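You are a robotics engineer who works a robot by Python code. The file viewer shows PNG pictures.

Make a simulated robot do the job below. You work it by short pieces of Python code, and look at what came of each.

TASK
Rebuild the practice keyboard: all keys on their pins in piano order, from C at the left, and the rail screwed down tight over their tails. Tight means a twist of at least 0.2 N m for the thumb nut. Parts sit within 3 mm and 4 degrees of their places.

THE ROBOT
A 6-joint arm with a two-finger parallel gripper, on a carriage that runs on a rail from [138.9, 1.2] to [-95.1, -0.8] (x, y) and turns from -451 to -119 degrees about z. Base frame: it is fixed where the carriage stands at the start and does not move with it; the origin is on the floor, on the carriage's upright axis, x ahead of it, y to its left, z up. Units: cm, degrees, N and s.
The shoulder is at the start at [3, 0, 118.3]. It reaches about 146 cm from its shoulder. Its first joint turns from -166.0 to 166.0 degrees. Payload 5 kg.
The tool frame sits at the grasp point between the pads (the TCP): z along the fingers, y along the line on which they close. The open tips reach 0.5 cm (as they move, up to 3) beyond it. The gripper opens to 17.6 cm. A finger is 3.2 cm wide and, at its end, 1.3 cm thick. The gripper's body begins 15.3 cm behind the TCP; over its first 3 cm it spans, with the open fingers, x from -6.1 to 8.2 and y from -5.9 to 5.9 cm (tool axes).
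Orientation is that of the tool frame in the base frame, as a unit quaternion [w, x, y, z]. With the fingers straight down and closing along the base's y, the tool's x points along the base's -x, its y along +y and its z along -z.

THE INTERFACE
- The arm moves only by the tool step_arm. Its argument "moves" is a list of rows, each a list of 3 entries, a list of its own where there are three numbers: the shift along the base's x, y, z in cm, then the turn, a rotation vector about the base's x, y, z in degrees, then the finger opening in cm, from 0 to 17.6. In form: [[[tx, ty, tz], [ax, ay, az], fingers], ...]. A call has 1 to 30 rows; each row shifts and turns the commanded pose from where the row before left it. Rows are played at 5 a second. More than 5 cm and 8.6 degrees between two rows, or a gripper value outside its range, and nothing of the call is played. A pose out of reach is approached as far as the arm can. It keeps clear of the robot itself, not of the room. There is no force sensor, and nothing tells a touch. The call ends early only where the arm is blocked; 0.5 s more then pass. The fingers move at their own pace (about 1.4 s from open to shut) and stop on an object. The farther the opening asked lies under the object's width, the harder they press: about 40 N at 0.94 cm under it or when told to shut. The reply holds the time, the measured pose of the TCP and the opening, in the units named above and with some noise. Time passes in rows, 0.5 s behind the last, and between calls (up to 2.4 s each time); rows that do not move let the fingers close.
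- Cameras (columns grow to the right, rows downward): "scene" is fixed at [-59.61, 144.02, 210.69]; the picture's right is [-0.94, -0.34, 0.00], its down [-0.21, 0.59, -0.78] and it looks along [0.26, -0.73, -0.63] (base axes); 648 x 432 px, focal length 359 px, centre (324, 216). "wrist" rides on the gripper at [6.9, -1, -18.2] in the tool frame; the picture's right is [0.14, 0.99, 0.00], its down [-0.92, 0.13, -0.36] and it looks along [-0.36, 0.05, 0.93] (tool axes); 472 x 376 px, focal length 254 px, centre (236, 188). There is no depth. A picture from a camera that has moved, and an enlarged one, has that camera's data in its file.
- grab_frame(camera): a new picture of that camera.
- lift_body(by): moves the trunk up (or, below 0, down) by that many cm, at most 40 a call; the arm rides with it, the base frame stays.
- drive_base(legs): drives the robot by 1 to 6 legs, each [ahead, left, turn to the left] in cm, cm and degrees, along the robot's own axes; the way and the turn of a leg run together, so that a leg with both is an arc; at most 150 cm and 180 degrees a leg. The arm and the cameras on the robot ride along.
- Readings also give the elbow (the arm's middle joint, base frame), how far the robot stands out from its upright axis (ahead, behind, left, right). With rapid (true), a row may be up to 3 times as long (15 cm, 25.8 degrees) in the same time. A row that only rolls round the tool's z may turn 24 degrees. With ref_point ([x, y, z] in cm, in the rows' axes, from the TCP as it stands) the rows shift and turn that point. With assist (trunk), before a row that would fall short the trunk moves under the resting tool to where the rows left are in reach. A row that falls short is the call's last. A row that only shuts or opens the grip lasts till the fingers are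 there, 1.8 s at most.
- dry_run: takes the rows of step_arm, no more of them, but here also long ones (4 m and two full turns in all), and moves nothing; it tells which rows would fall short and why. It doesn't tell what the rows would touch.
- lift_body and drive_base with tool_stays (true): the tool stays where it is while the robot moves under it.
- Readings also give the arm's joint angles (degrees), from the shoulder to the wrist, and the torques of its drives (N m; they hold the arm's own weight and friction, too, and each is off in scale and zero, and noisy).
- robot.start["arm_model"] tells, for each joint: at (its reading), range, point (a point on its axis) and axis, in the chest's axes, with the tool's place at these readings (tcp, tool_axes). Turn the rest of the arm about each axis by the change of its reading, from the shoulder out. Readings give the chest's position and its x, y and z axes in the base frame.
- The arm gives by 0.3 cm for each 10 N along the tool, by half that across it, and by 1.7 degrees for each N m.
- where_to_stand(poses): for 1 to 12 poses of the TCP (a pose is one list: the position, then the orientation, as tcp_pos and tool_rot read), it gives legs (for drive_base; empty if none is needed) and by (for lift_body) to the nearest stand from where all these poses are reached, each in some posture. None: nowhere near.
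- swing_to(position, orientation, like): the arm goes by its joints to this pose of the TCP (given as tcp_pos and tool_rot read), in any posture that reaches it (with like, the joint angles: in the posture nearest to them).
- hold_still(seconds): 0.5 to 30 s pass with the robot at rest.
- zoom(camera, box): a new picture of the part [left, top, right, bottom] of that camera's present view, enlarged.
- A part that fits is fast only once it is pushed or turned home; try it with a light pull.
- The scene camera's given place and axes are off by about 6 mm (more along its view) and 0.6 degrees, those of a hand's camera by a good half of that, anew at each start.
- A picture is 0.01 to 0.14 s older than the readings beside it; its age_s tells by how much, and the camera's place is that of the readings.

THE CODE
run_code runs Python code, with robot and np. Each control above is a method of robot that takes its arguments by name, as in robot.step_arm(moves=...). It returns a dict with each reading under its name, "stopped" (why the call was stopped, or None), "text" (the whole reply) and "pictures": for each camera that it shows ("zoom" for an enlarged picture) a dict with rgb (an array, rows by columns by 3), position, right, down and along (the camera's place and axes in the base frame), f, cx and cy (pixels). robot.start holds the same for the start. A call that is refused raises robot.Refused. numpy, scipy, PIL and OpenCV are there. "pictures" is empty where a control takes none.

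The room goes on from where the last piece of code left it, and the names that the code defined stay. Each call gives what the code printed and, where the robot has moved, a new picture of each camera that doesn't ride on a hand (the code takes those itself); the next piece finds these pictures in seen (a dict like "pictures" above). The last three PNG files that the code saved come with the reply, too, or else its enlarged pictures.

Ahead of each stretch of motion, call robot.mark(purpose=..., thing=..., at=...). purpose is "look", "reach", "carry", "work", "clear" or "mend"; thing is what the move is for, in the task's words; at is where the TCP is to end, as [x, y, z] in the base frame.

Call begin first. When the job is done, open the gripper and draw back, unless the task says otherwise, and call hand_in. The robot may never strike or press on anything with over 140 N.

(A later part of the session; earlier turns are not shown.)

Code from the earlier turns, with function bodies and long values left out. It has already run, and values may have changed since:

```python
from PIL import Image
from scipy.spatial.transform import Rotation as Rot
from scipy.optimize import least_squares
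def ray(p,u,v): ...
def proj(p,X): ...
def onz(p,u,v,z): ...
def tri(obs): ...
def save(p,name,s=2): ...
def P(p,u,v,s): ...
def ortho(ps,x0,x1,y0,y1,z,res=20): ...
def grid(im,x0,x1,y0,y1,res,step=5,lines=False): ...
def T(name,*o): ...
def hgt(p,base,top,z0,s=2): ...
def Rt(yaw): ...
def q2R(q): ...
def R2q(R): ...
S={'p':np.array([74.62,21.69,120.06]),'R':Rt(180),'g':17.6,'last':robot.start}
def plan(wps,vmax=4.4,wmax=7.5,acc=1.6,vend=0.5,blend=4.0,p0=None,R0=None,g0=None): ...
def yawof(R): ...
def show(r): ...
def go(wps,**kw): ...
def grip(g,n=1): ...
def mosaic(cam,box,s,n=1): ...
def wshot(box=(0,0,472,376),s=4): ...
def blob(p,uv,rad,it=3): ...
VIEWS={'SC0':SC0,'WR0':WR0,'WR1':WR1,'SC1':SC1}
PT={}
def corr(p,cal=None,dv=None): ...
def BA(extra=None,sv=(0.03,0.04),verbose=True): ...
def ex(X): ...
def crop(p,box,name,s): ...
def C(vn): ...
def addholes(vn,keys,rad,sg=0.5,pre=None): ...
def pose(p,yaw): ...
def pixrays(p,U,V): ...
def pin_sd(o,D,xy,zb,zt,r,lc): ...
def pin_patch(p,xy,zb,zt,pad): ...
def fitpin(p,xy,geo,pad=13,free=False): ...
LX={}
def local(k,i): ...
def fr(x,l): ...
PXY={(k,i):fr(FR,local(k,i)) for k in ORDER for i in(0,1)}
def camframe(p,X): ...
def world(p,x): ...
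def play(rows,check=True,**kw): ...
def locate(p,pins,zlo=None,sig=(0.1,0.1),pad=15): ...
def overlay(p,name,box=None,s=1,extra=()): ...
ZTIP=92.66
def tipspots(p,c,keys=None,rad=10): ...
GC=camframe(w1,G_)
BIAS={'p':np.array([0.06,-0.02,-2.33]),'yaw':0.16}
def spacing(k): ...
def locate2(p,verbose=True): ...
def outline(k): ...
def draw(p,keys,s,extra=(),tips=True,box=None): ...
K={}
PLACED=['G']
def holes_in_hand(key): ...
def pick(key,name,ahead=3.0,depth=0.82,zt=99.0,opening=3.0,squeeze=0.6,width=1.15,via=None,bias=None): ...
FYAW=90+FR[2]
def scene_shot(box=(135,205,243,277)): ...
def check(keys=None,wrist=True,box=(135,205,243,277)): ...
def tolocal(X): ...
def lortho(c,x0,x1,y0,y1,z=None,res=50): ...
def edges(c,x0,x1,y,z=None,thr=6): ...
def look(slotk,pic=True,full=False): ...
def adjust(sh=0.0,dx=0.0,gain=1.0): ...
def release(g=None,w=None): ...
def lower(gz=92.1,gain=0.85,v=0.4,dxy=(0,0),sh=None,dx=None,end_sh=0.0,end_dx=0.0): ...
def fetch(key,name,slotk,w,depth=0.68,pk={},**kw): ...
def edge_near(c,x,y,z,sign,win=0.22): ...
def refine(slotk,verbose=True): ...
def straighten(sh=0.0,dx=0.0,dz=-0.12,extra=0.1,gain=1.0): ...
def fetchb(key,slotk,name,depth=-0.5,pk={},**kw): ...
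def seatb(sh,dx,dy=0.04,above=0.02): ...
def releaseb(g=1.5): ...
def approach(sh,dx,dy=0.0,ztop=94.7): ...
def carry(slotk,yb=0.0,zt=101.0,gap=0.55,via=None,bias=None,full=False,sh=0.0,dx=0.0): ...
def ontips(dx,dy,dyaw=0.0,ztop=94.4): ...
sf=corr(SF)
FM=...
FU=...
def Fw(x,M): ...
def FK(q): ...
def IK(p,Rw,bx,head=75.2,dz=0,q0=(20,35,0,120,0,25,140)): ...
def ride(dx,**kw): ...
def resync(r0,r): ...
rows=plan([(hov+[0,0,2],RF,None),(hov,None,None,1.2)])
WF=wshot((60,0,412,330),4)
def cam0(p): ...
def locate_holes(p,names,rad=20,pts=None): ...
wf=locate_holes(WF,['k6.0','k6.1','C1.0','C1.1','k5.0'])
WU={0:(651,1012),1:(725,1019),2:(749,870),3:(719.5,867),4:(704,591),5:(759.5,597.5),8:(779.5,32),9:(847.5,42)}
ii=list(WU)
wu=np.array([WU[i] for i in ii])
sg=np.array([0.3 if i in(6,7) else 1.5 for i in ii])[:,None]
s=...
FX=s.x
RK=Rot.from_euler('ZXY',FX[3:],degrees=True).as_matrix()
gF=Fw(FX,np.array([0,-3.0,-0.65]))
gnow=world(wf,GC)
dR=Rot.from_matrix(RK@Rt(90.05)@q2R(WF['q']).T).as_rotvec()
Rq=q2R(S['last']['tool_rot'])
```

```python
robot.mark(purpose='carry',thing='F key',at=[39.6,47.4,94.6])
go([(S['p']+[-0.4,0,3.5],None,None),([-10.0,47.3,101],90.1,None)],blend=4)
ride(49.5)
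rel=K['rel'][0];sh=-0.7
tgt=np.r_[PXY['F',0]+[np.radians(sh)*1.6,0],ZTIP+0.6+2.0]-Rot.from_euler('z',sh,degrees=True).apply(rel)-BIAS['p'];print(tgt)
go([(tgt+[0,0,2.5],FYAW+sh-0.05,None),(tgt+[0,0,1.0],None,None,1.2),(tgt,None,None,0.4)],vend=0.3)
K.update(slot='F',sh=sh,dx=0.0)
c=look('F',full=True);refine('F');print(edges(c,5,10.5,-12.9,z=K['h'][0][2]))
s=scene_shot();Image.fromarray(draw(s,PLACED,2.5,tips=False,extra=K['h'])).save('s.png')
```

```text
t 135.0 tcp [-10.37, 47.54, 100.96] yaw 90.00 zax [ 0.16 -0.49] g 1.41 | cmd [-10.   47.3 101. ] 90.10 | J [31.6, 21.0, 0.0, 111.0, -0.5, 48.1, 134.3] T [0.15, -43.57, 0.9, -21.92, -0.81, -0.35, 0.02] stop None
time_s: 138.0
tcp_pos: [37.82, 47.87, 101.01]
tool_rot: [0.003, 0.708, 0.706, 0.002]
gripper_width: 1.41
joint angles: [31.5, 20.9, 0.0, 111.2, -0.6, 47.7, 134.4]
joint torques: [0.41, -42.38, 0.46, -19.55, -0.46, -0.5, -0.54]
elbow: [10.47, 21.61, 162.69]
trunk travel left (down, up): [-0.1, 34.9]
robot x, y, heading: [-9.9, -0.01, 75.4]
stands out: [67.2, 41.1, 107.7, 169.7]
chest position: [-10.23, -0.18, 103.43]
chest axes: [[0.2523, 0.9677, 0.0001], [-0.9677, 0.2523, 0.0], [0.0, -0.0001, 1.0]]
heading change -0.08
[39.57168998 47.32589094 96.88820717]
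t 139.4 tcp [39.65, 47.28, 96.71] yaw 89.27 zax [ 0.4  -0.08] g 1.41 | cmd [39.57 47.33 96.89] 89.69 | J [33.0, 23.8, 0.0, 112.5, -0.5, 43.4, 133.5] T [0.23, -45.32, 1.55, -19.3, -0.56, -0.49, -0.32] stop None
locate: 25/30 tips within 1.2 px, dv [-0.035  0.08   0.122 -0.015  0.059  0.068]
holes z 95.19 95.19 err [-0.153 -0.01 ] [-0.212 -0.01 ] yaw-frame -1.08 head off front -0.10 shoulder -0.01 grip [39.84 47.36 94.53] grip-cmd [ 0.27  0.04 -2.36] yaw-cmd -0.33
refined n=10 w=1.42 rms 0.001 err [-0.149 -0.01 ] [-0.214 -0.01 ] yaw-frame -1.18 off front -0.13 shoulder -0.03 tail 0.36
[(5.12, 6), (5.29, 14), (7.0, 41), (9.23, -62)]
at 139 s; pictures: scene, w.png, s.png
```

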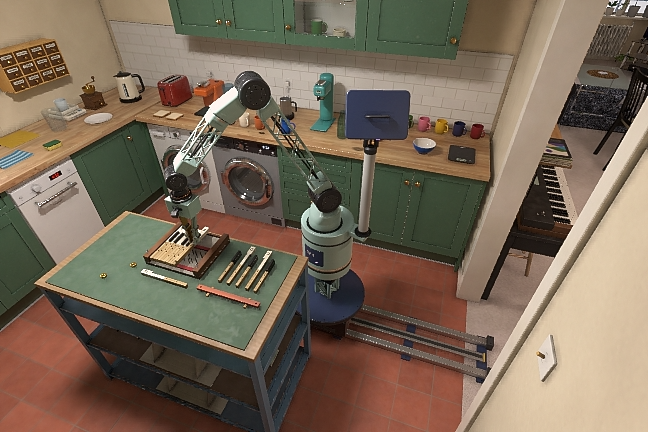

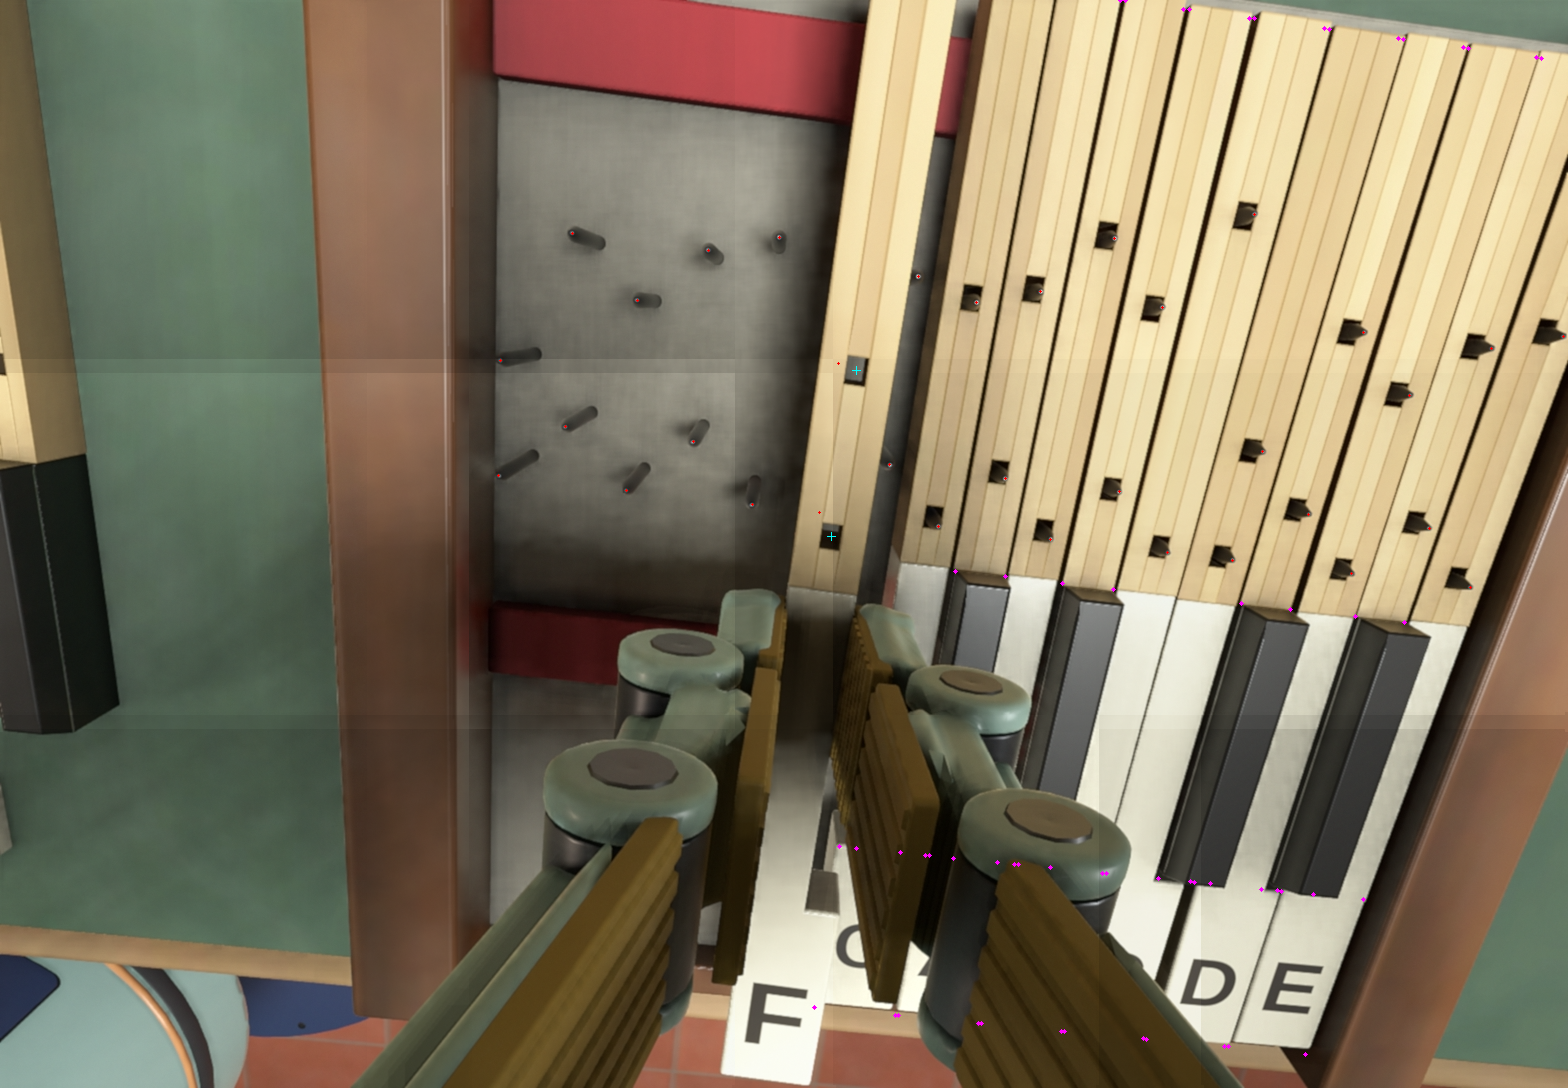

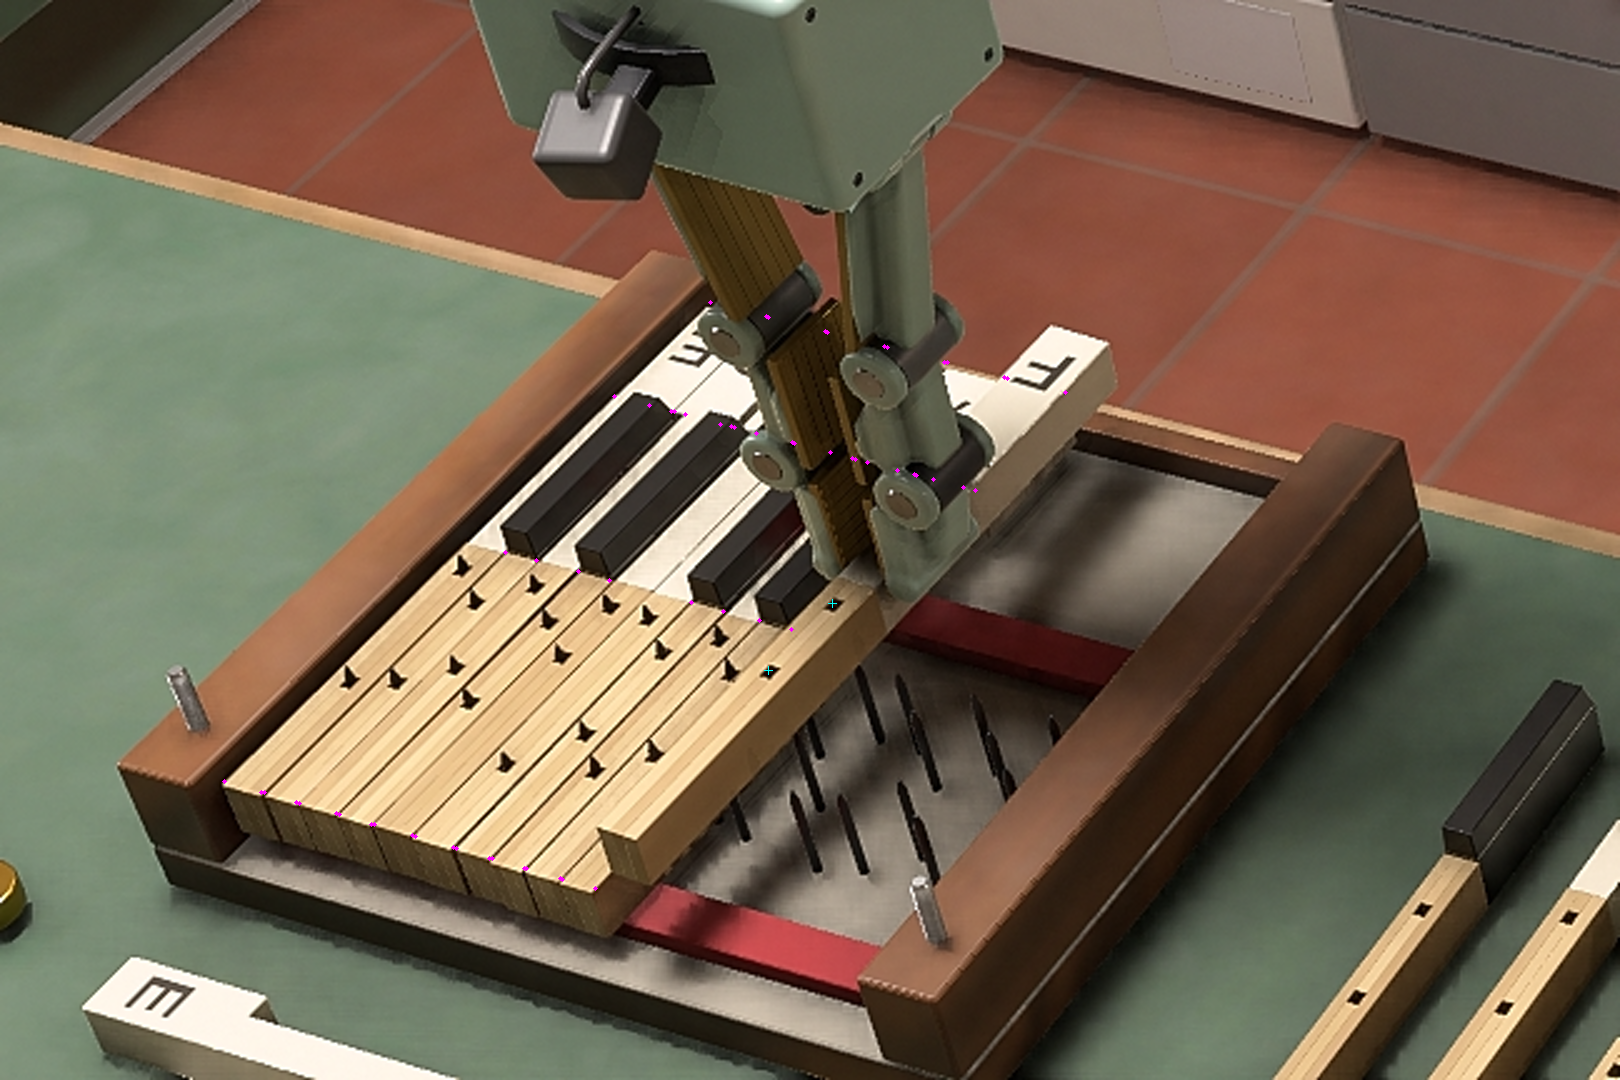

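```python
ontips(-0.13,0.0,0.35,ztop=94.55);print(edges(K['c'],5,10.5,-12.9,z=K['h'][0][2]))
```

```text
t 140.8 tcp [39.45, 47.36, 96.17] yaw 89.84 zax [ 0.32 -0.16] g 1.41 | cmd [39.44 47.33 96.24] 90.04 | J [32.8, 24.1, 0.0, 112.9, -0.5, 42.7, 133.1] T [1.53, -46.92, 2.46, -18.88, -0.58, -0.31, -0.34] stop None
locate: 26/31 tips within 1.2 px, dv [-0.01   0.053  0.034 -0.041  0.077  0.015]
holes z 94.56 94.55 err [ 0.042 -0.049] [ 0.004 -0.049] yaw-frame -0.70 head off front -0.21 shoulder -0.15 grip [39.67 47.4  93.9 ] grip-cmd [ 0.23  0.08 -2.35] yaw-cmd -0.30
refined n=10 w=1.41 rms 0.001 err [ 0.043 -0.049] [ 0.003 -0.049] yaw-frame -0.71 off front -0.21 shoulder -0.15 tail 0.09
[(5.2, 14), (6.92, 46), (9.16, -65)]
at 141 s; pictures: scene, w.png
```

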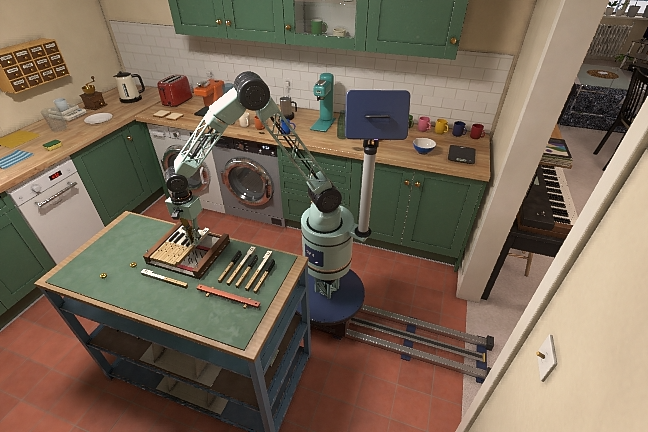

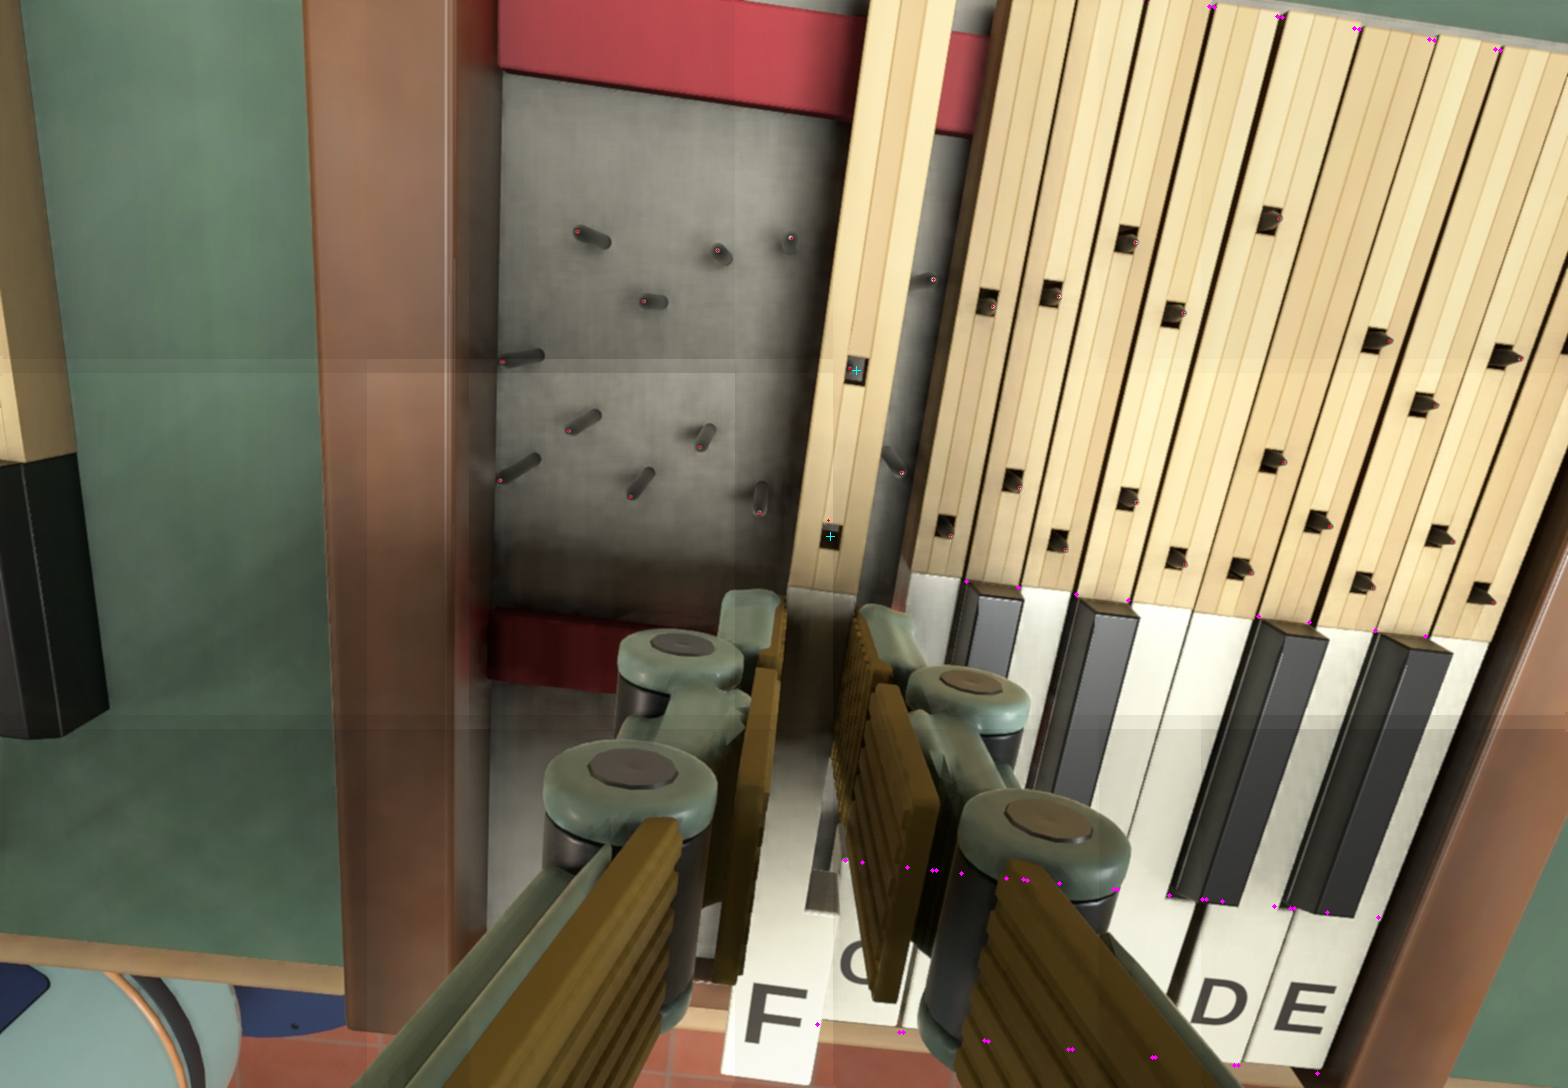

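```python
lower(gz=92.2,sh=-0.7,dx=-0.01,end_sh=0.1,end_dx=0.02)
c=look('F',full=True);refine('F');print(edges(K['c'],5,10.5,-12.9,z=K['h'][0][2]))
```

```text
corr [ 0.011 -0.042] 0.0 dz -1.70
t 142.6 tcp [39.52, 47.41, 94.45] yaw 90.40 zax [ 0.41 -0.08] g 1.41 | cmd [39.55 47.28 94.55] 90.84 | J [32.9, 25.3, 0.0, 113.7, -0.4, 41.0, 132.4] T [1.12, -48.05, -0.28, -17.85, -0.44, -0.58, -0.28] stop None
locate: 27/30 tips within 1.2 px, dv [-0.029 -0.02   0.024 -0.037  0.063 -0.016]
holes z 92.83 92.82 err [ 0.032 -0.017] [ 0.028 -0.017] yaw-frame -0.09 head off front -0.05 shoulder -0.05 grip [39.72 47.37 92.18] grip-cmd [ 0.17  0.09 -2.37] yaw-cmd -0.49
refined n=10 w=1.42 rms 0.001 err [ 0.035 -0.017] [ 0.032 -0.017] yaw-frame -0.05 off front -0.05 shoulder -0.04 tail -0.03
[(5.2, 7), (5.37, 33), (7.1, 35), (9.3, -34), (9.78, -6)]
at 143 s; pictures: scene, w.png
```

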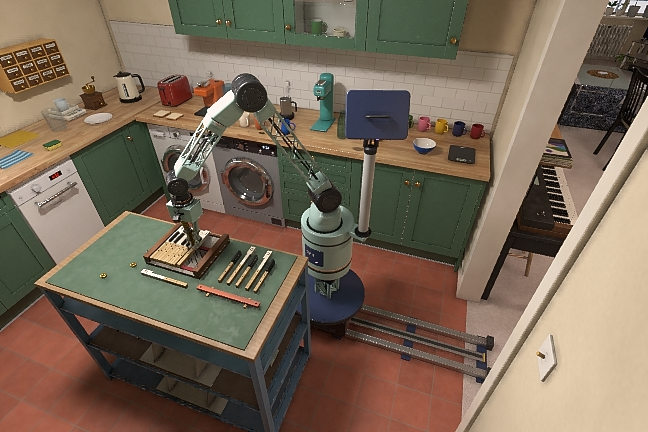

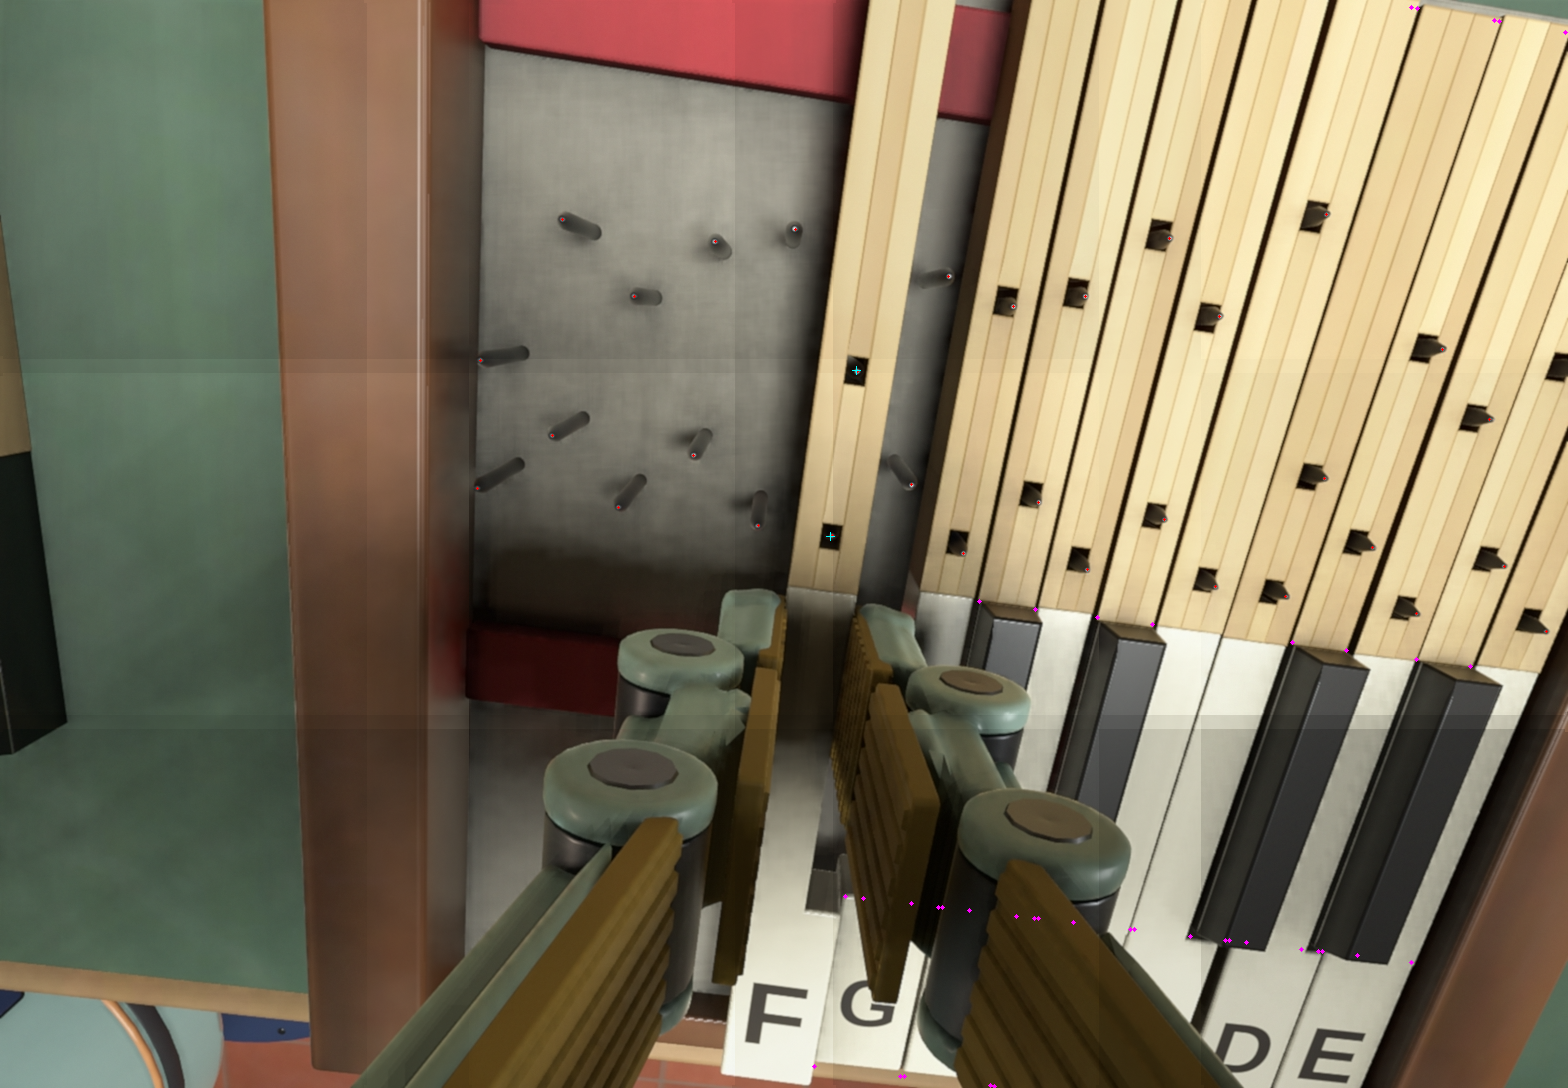

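```python
release();check()
for y in(-13.0,-9.2,-2,2,8): print(y,edges(K['c2'],6,11.5,y,thr=20))
```

```text
t 143.5 tcp [39.52, 47.42, 94.47] yaw 90.40 zax [ 0.41 -0.08] g 1.51 | cmd [39.55 47.28 94.55] 90.84 | J [32.9, 25.2, 0.0, 113.7, -0.4, 41.0, 132.3] T [0.68, -45.75, 1.85, -18.41, -0.53, -0.69, -0.23] stop None
locate: 26/27 tips within 1.2 px, dv [-0.025 -0.023  0.024 -0.032  0.027 -0.017]
grip [39.72 47.38 92.2 ] grip-cmd [ 0.17  0.09 -2.35]
-13.0 [(6.79, 38), (9.03, -67), (9.55, 50)]
-9.2 [(6.41, -30), (7.14, 88), (9.12, -88), (9.25, 54), (9.53, 54), (10.03, -53)]
-2 [(6.8, -32), (7.08, -32), (10.03, -40), (11.07, -45)]
2 [(7.04, 20), (7.12, 54), (7.63, 20), (8.02, -23), (8.53, -42), (9.89, 66), (11.07, -93), (11.13, 79)]
8 [(7.25, 69), (7.74, -24), (8.2, 21), (8.66, -68), (9.86, 74), (11.03, -100), (11.12, 86)]
at 144 s; pictures: scene, s.png, w.png
```

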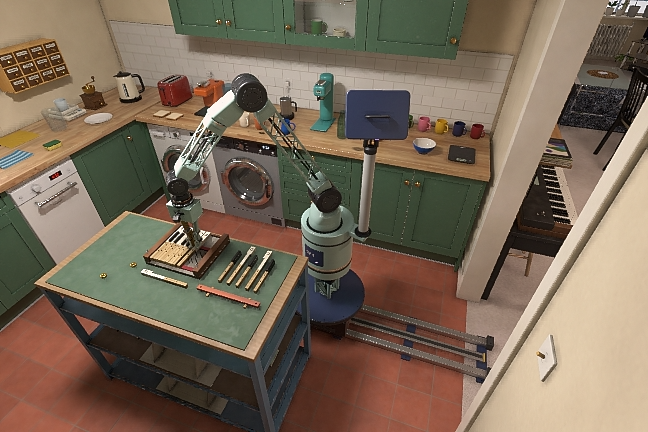

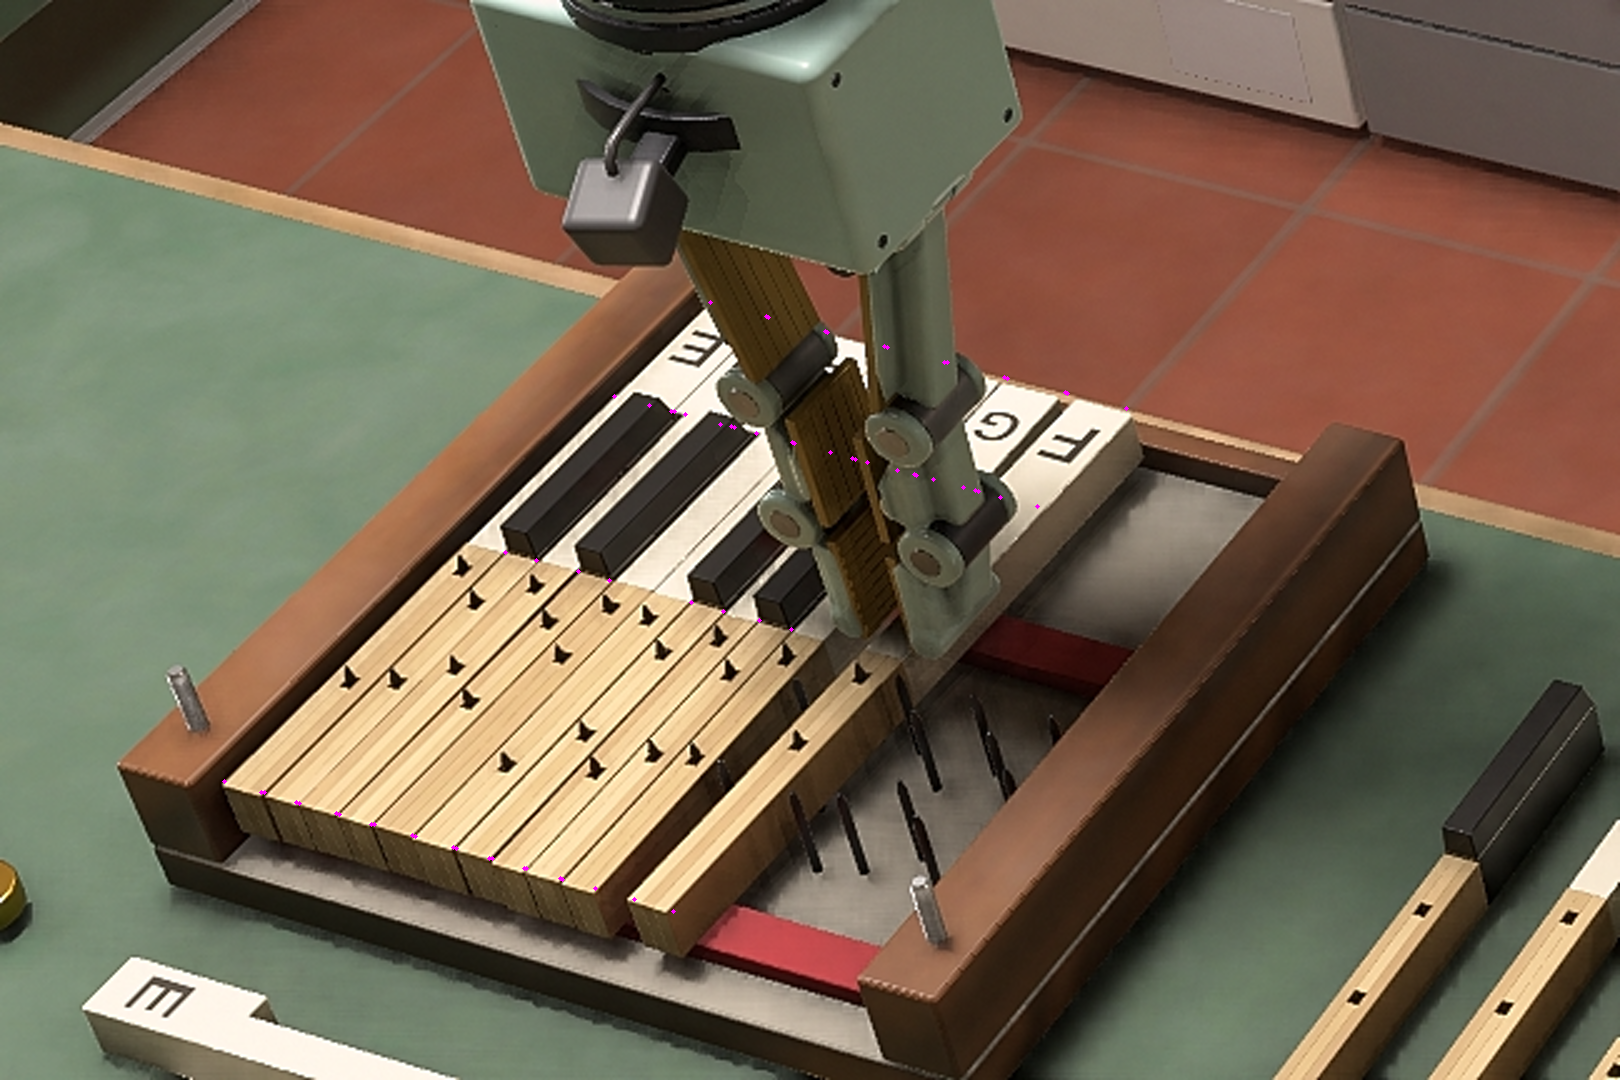

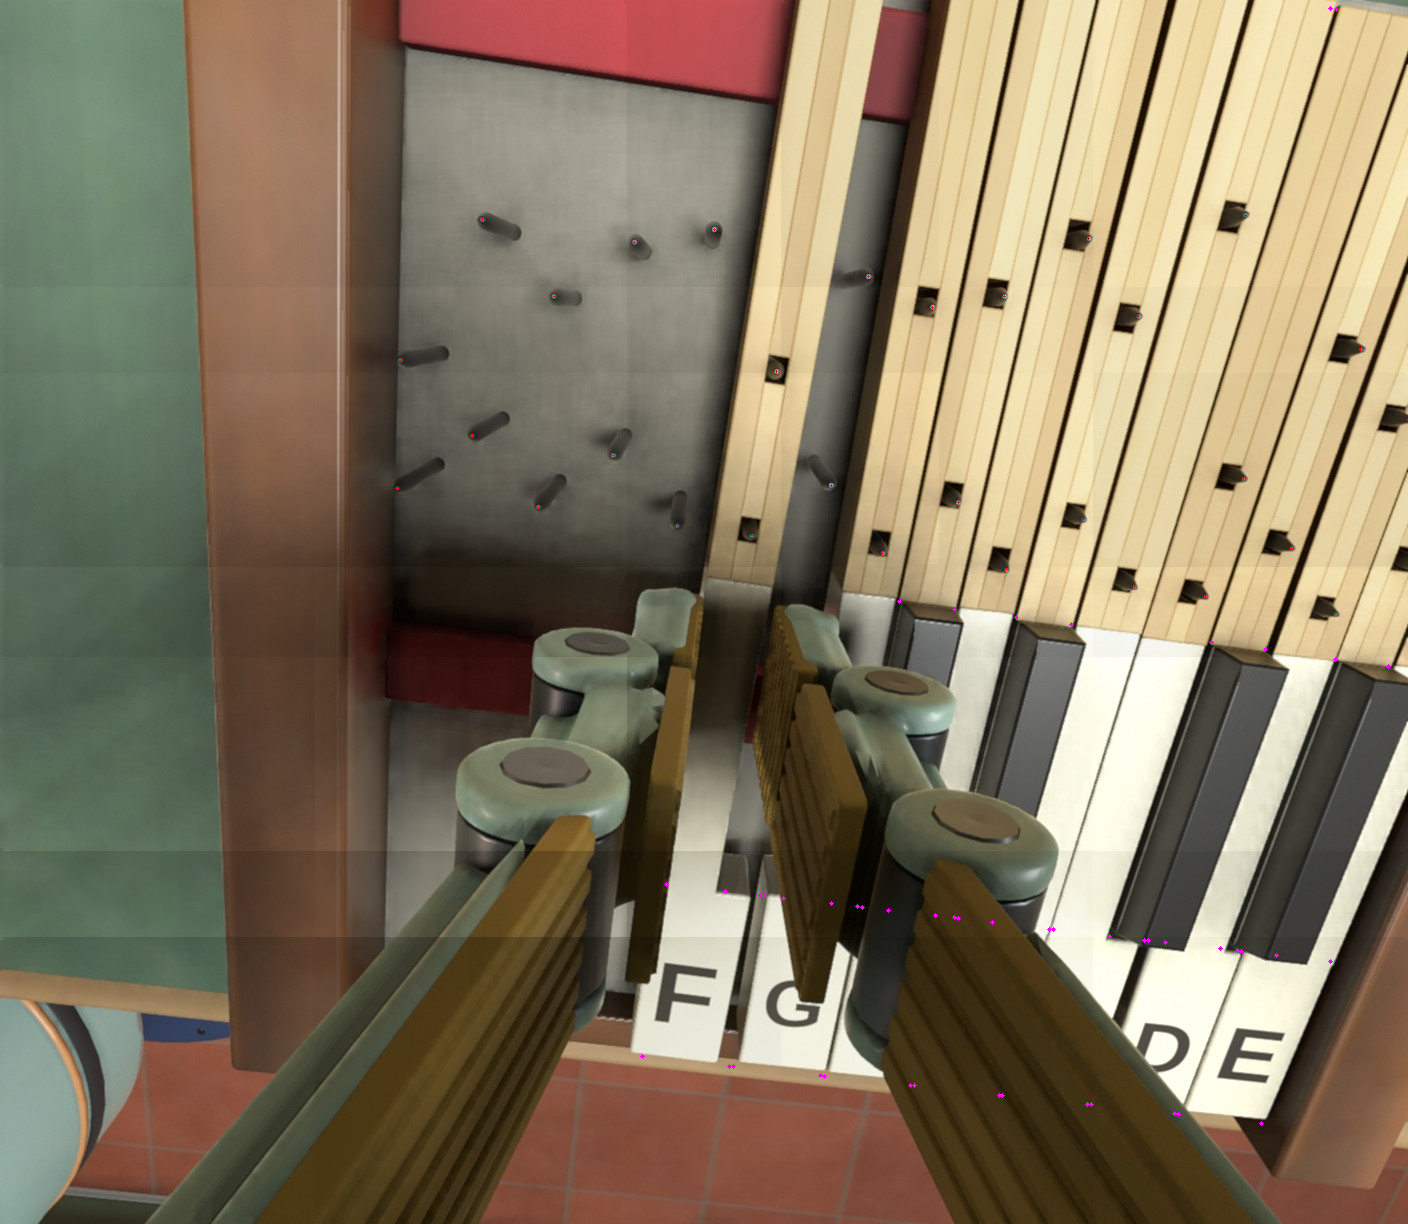

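```python
BIAS['p']=np.array([0.19,0.07,-2.35]);BIAS['yaw']=-0.3
def fetch(key,name,slotk,w,depth=0.6,pk={},**kw):
    pick(key,name,depth=depth,width=w,**pk);K['w']=w
    assert 0.35<K['rel'][0][2]<1.15 and abs(S['last']['gripper_width']-w)<0.15
    c=carry(slotk,**kw);refine(slotk);print(edges(c,LX[slotk]-2.2,LX[slotk]+2.2,-12.9,z=K['h'][0][2],thr=25));return c
c=fetch('E1','lower E key','E1',1.38,yb=-0.4,sh=-1.1,dx=0.0,full=True,pk=dict(zt=99.5))
```

```text
t 147.8 tcp [44.69, 67.21, 90.86] yaw -179.54 zax [0.11 0.46] g 2.9 | cmd [44.72 67.19 91.  ] -179.24 | J [25.5, 39.5, 0.0, 90.0, 0.3, 50.0, 49.4] T [0.55, -62.92, 0.24, -20.43, -0.24, -0.62, -0.33] stop None
t 149.2 tcp [44.7, 67.22, 90.83] yaw -179.77 zax [0.11 0.46] g 1.37 | cmd [44.72 67.19 91.  ] -179.24 | J [25.5, 39.5, 0.0, 90.0, 0.3, 50.0, 49.4] T [-0.04, -63.71, 0.71, -19.8, -0.6, -0.54, -0.19] stop None
E1 scale 1.0055 hole0-grip [-3.027 -0.014  0.595] yaw -179.72 moved [-0.05  0.01 -0.11]
t 153.8 tcp [37.81, 47.22, 96.87] yaw 89.76 zax [ 0.4  -0.08] g 1.37 | cmd [37.94 47.3  96.96] 89.74 | J [31.9, 22.9, 0.0, 114.0, -0.5, 42.8, 134.1] T [-0.1, -45.37, 0.37, -20.01, -0.63, -0.5, -0.37] stop None
locate: 23/25 tips within 1.2 px, dv [ 0.107  0.112  0.021 -0.019 -0.004  0.039]
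holes z 95.20 95.21 err [ 0.066 -0.004] [ 0.005 -0.004] yaw-frame -0.65 head off front -0.22 shoulder -0.16 grip [38.14 47.37 94.6 ] grip-cmd [ 0.2   0.07 -2.36] yaw-cmd 0.05
refined n=6 w=1.41 rms 0.001 err [ 0.062 -0.004] [-0.002 -0.004] yaw-frame -0.69 off front -0.22 shoulder -0.17 tail 0.06
[(4.55, 42), (6.79, -61)]
at 154 s; pictures: scene, w.png
```

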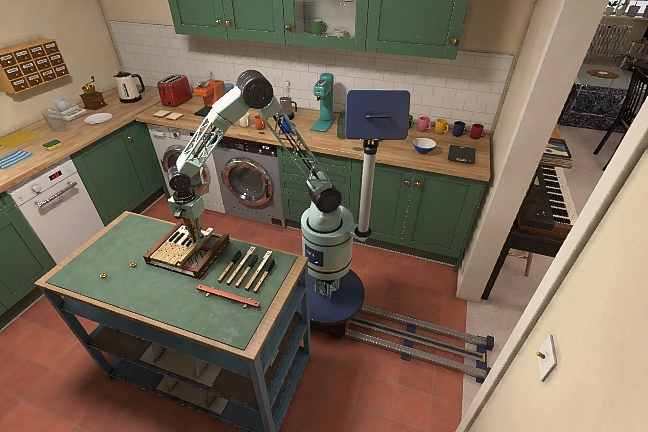

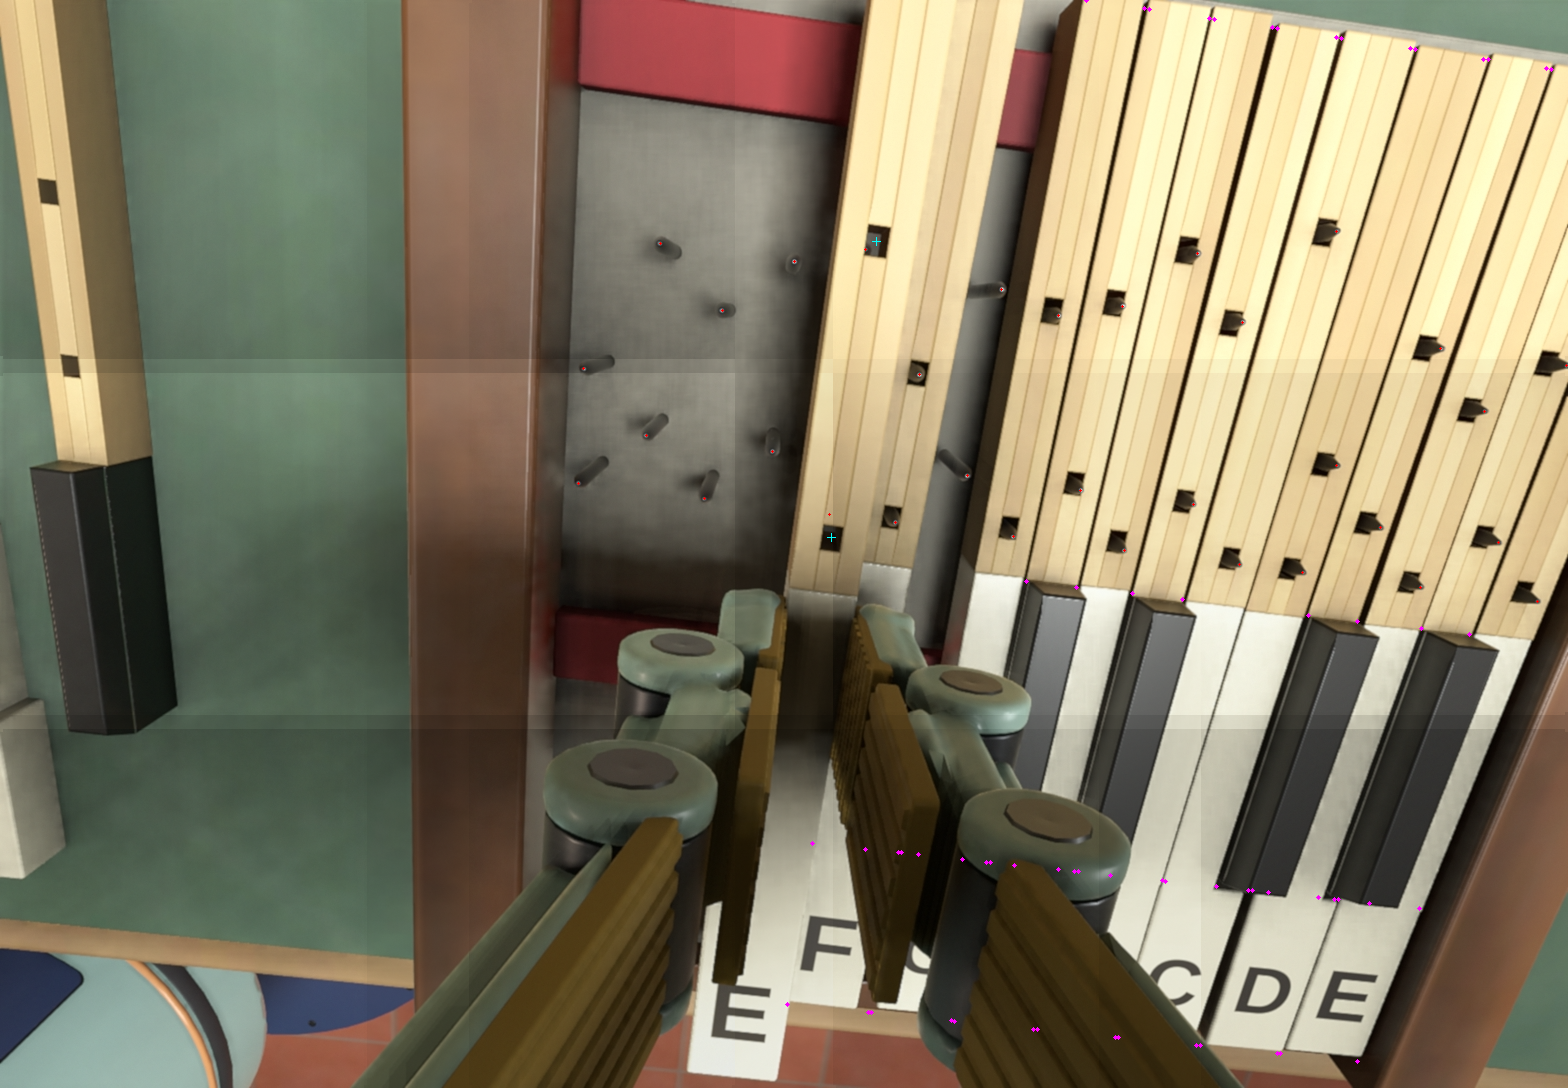

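```python
ontips(-0.025,0.0,-0.55,ztop=94.35);print(edges(K['c'],4,8,-12.9,z=K['h'][0][2]))
```

```text
t 155.0 tcp [37.8, 47.34, 95.98] yaw 89.03 zax [ 0.57 -0.09] g 1.37 | cmd [37.92 47.3  96.11] 89.19 | J [31.9, 23.3, 0.0, 114.7, -0.6, 41.5, 134.8] T [-0.61, -43.77, 0.97, -17.91, -0.31, 0.18, -0.42] stop None
locate: 25/26 tips within 1.2 px, dv [ 0.034  0.006  0.014 -0.02   0.061  0.1  ]
holes z 94.30 94.31 err [0.095 0.056] [-0.031  0.056] yaw-frame -1.34 head off front -0.41 shoulder -0.30 grip [38.08 47.31 93.7 ] grip-cmd [ 0.16  0.02 -2.42] yaw-cmd -0.09
refined n=7 w=1.41 rms 0.001 err [0.093 0.056] [-0.035  0.056] yaw-frame -1.36 off front -0.41 shoulder -0.30 tail 0.15
[(4.38, 50), (6.62, -66), (7.9, -7)]
at 155 s; pictures: scene, w.png
```

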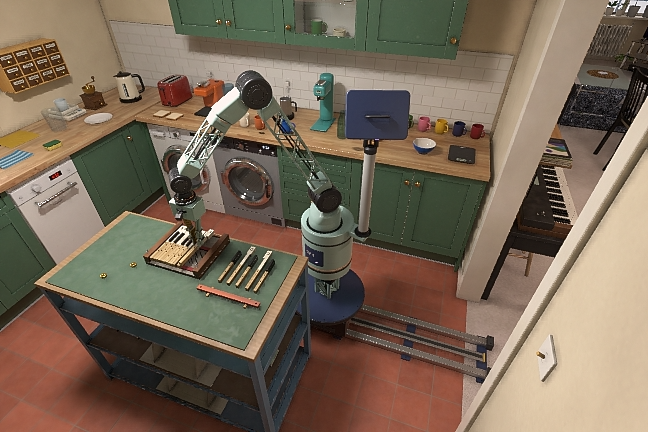

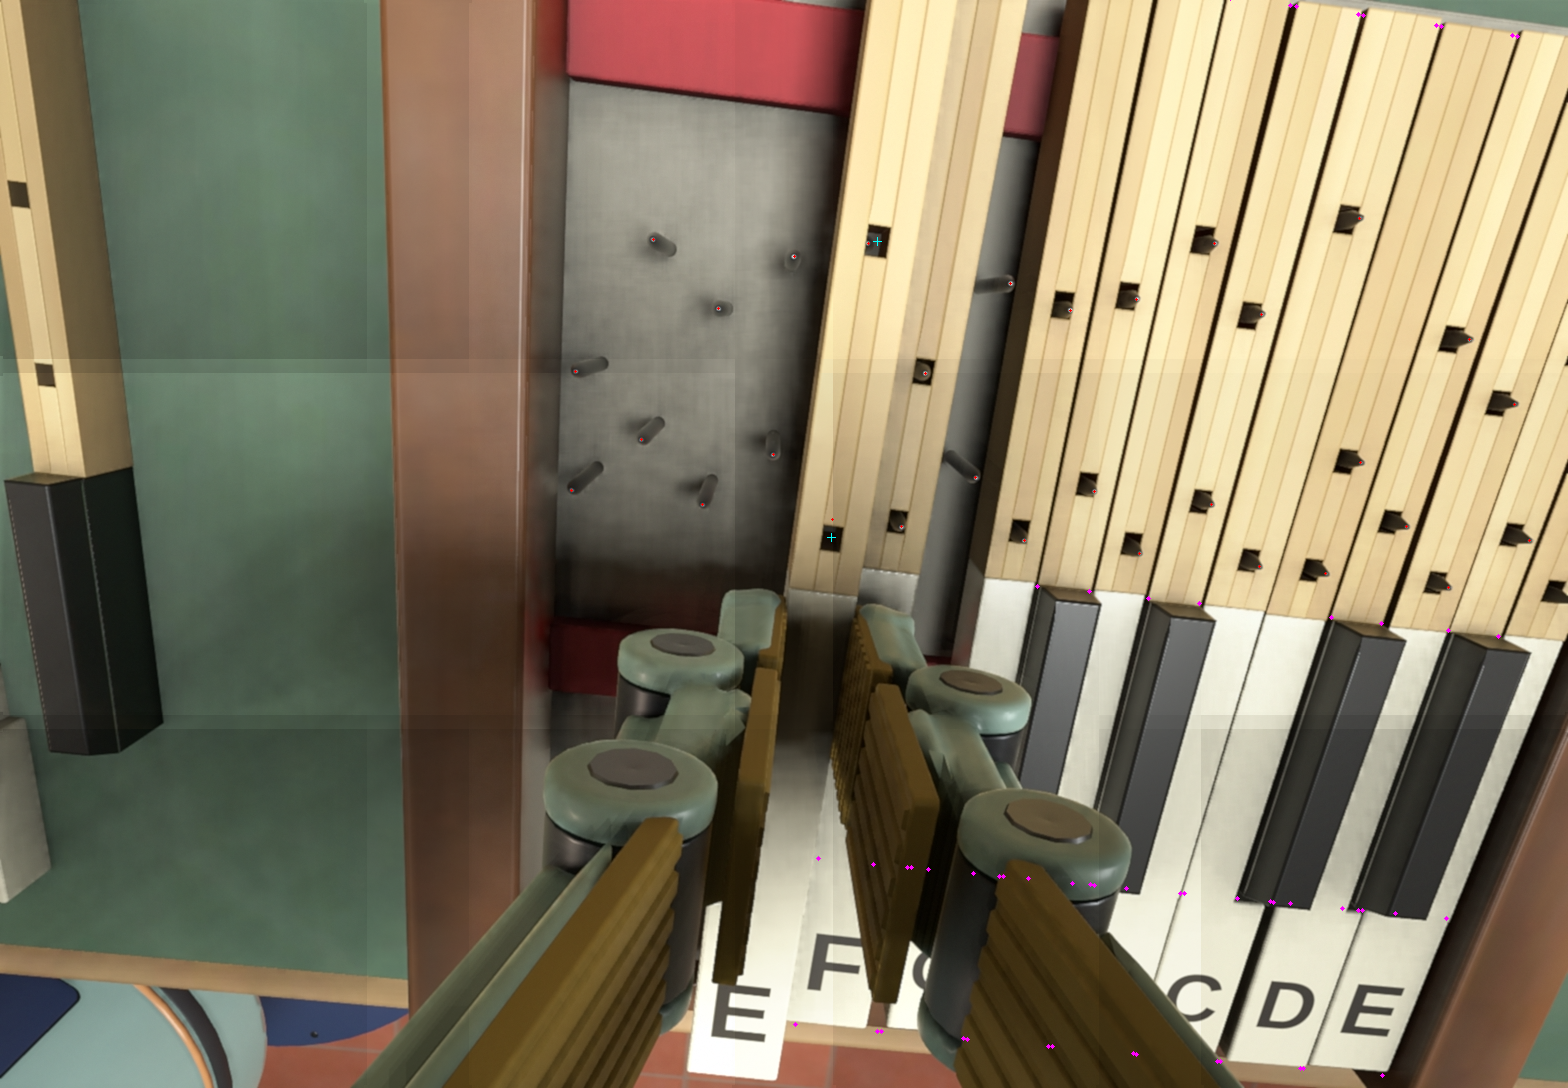

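```python
lower(gz=92.3,sh=-1.3,dx=0.0,end_sh=0.35,end_dx=0.02)
c=look('E1',full=True);refine('E1');print(edges(K['c'],4,8,-12.9,z=K['h'][0][2]))
```

```text
corr [0.024 0.047] 0.0 dz -1.40
t 156.8 tcp [38.05, 47.37, 94.62] yaw 90.32 zax [0.16 0.  ] g 1.37 | cmd [38.13 47.35 94.72] 90.84 | J [32.1, 24.4, 0.0, 114.9, -0.3, 40.7, 133.2] T [0.05, -45.5, 0.7, -19.84, -0.38, -0.48, -0.39] stop None
locate: 25/26 tips within 1.2 px, dv [ 0.013  0.     0.054 -0.068  0.122  0.077]
holes z 92.98 92.98 err [-0.023  0.016] [-0.036  0.016] yaw-frame -0.14 head off front -0.01 shoulder 0.00 grip [38.25 47.35 92.38] grip-cmd [ 0.13  0.01 -2.33] yaw-cmd -0.54
refined n=9 w=1.41 rms 0.001 err [-0.021  0.016] [-0.03   0.016] yaw-frame -0.09 off front -0.00 shoulder 0.01 tail 0.04
[(4.79, 34), (7.0, -34)]
at 157 s; pictures: scene, w.png
```

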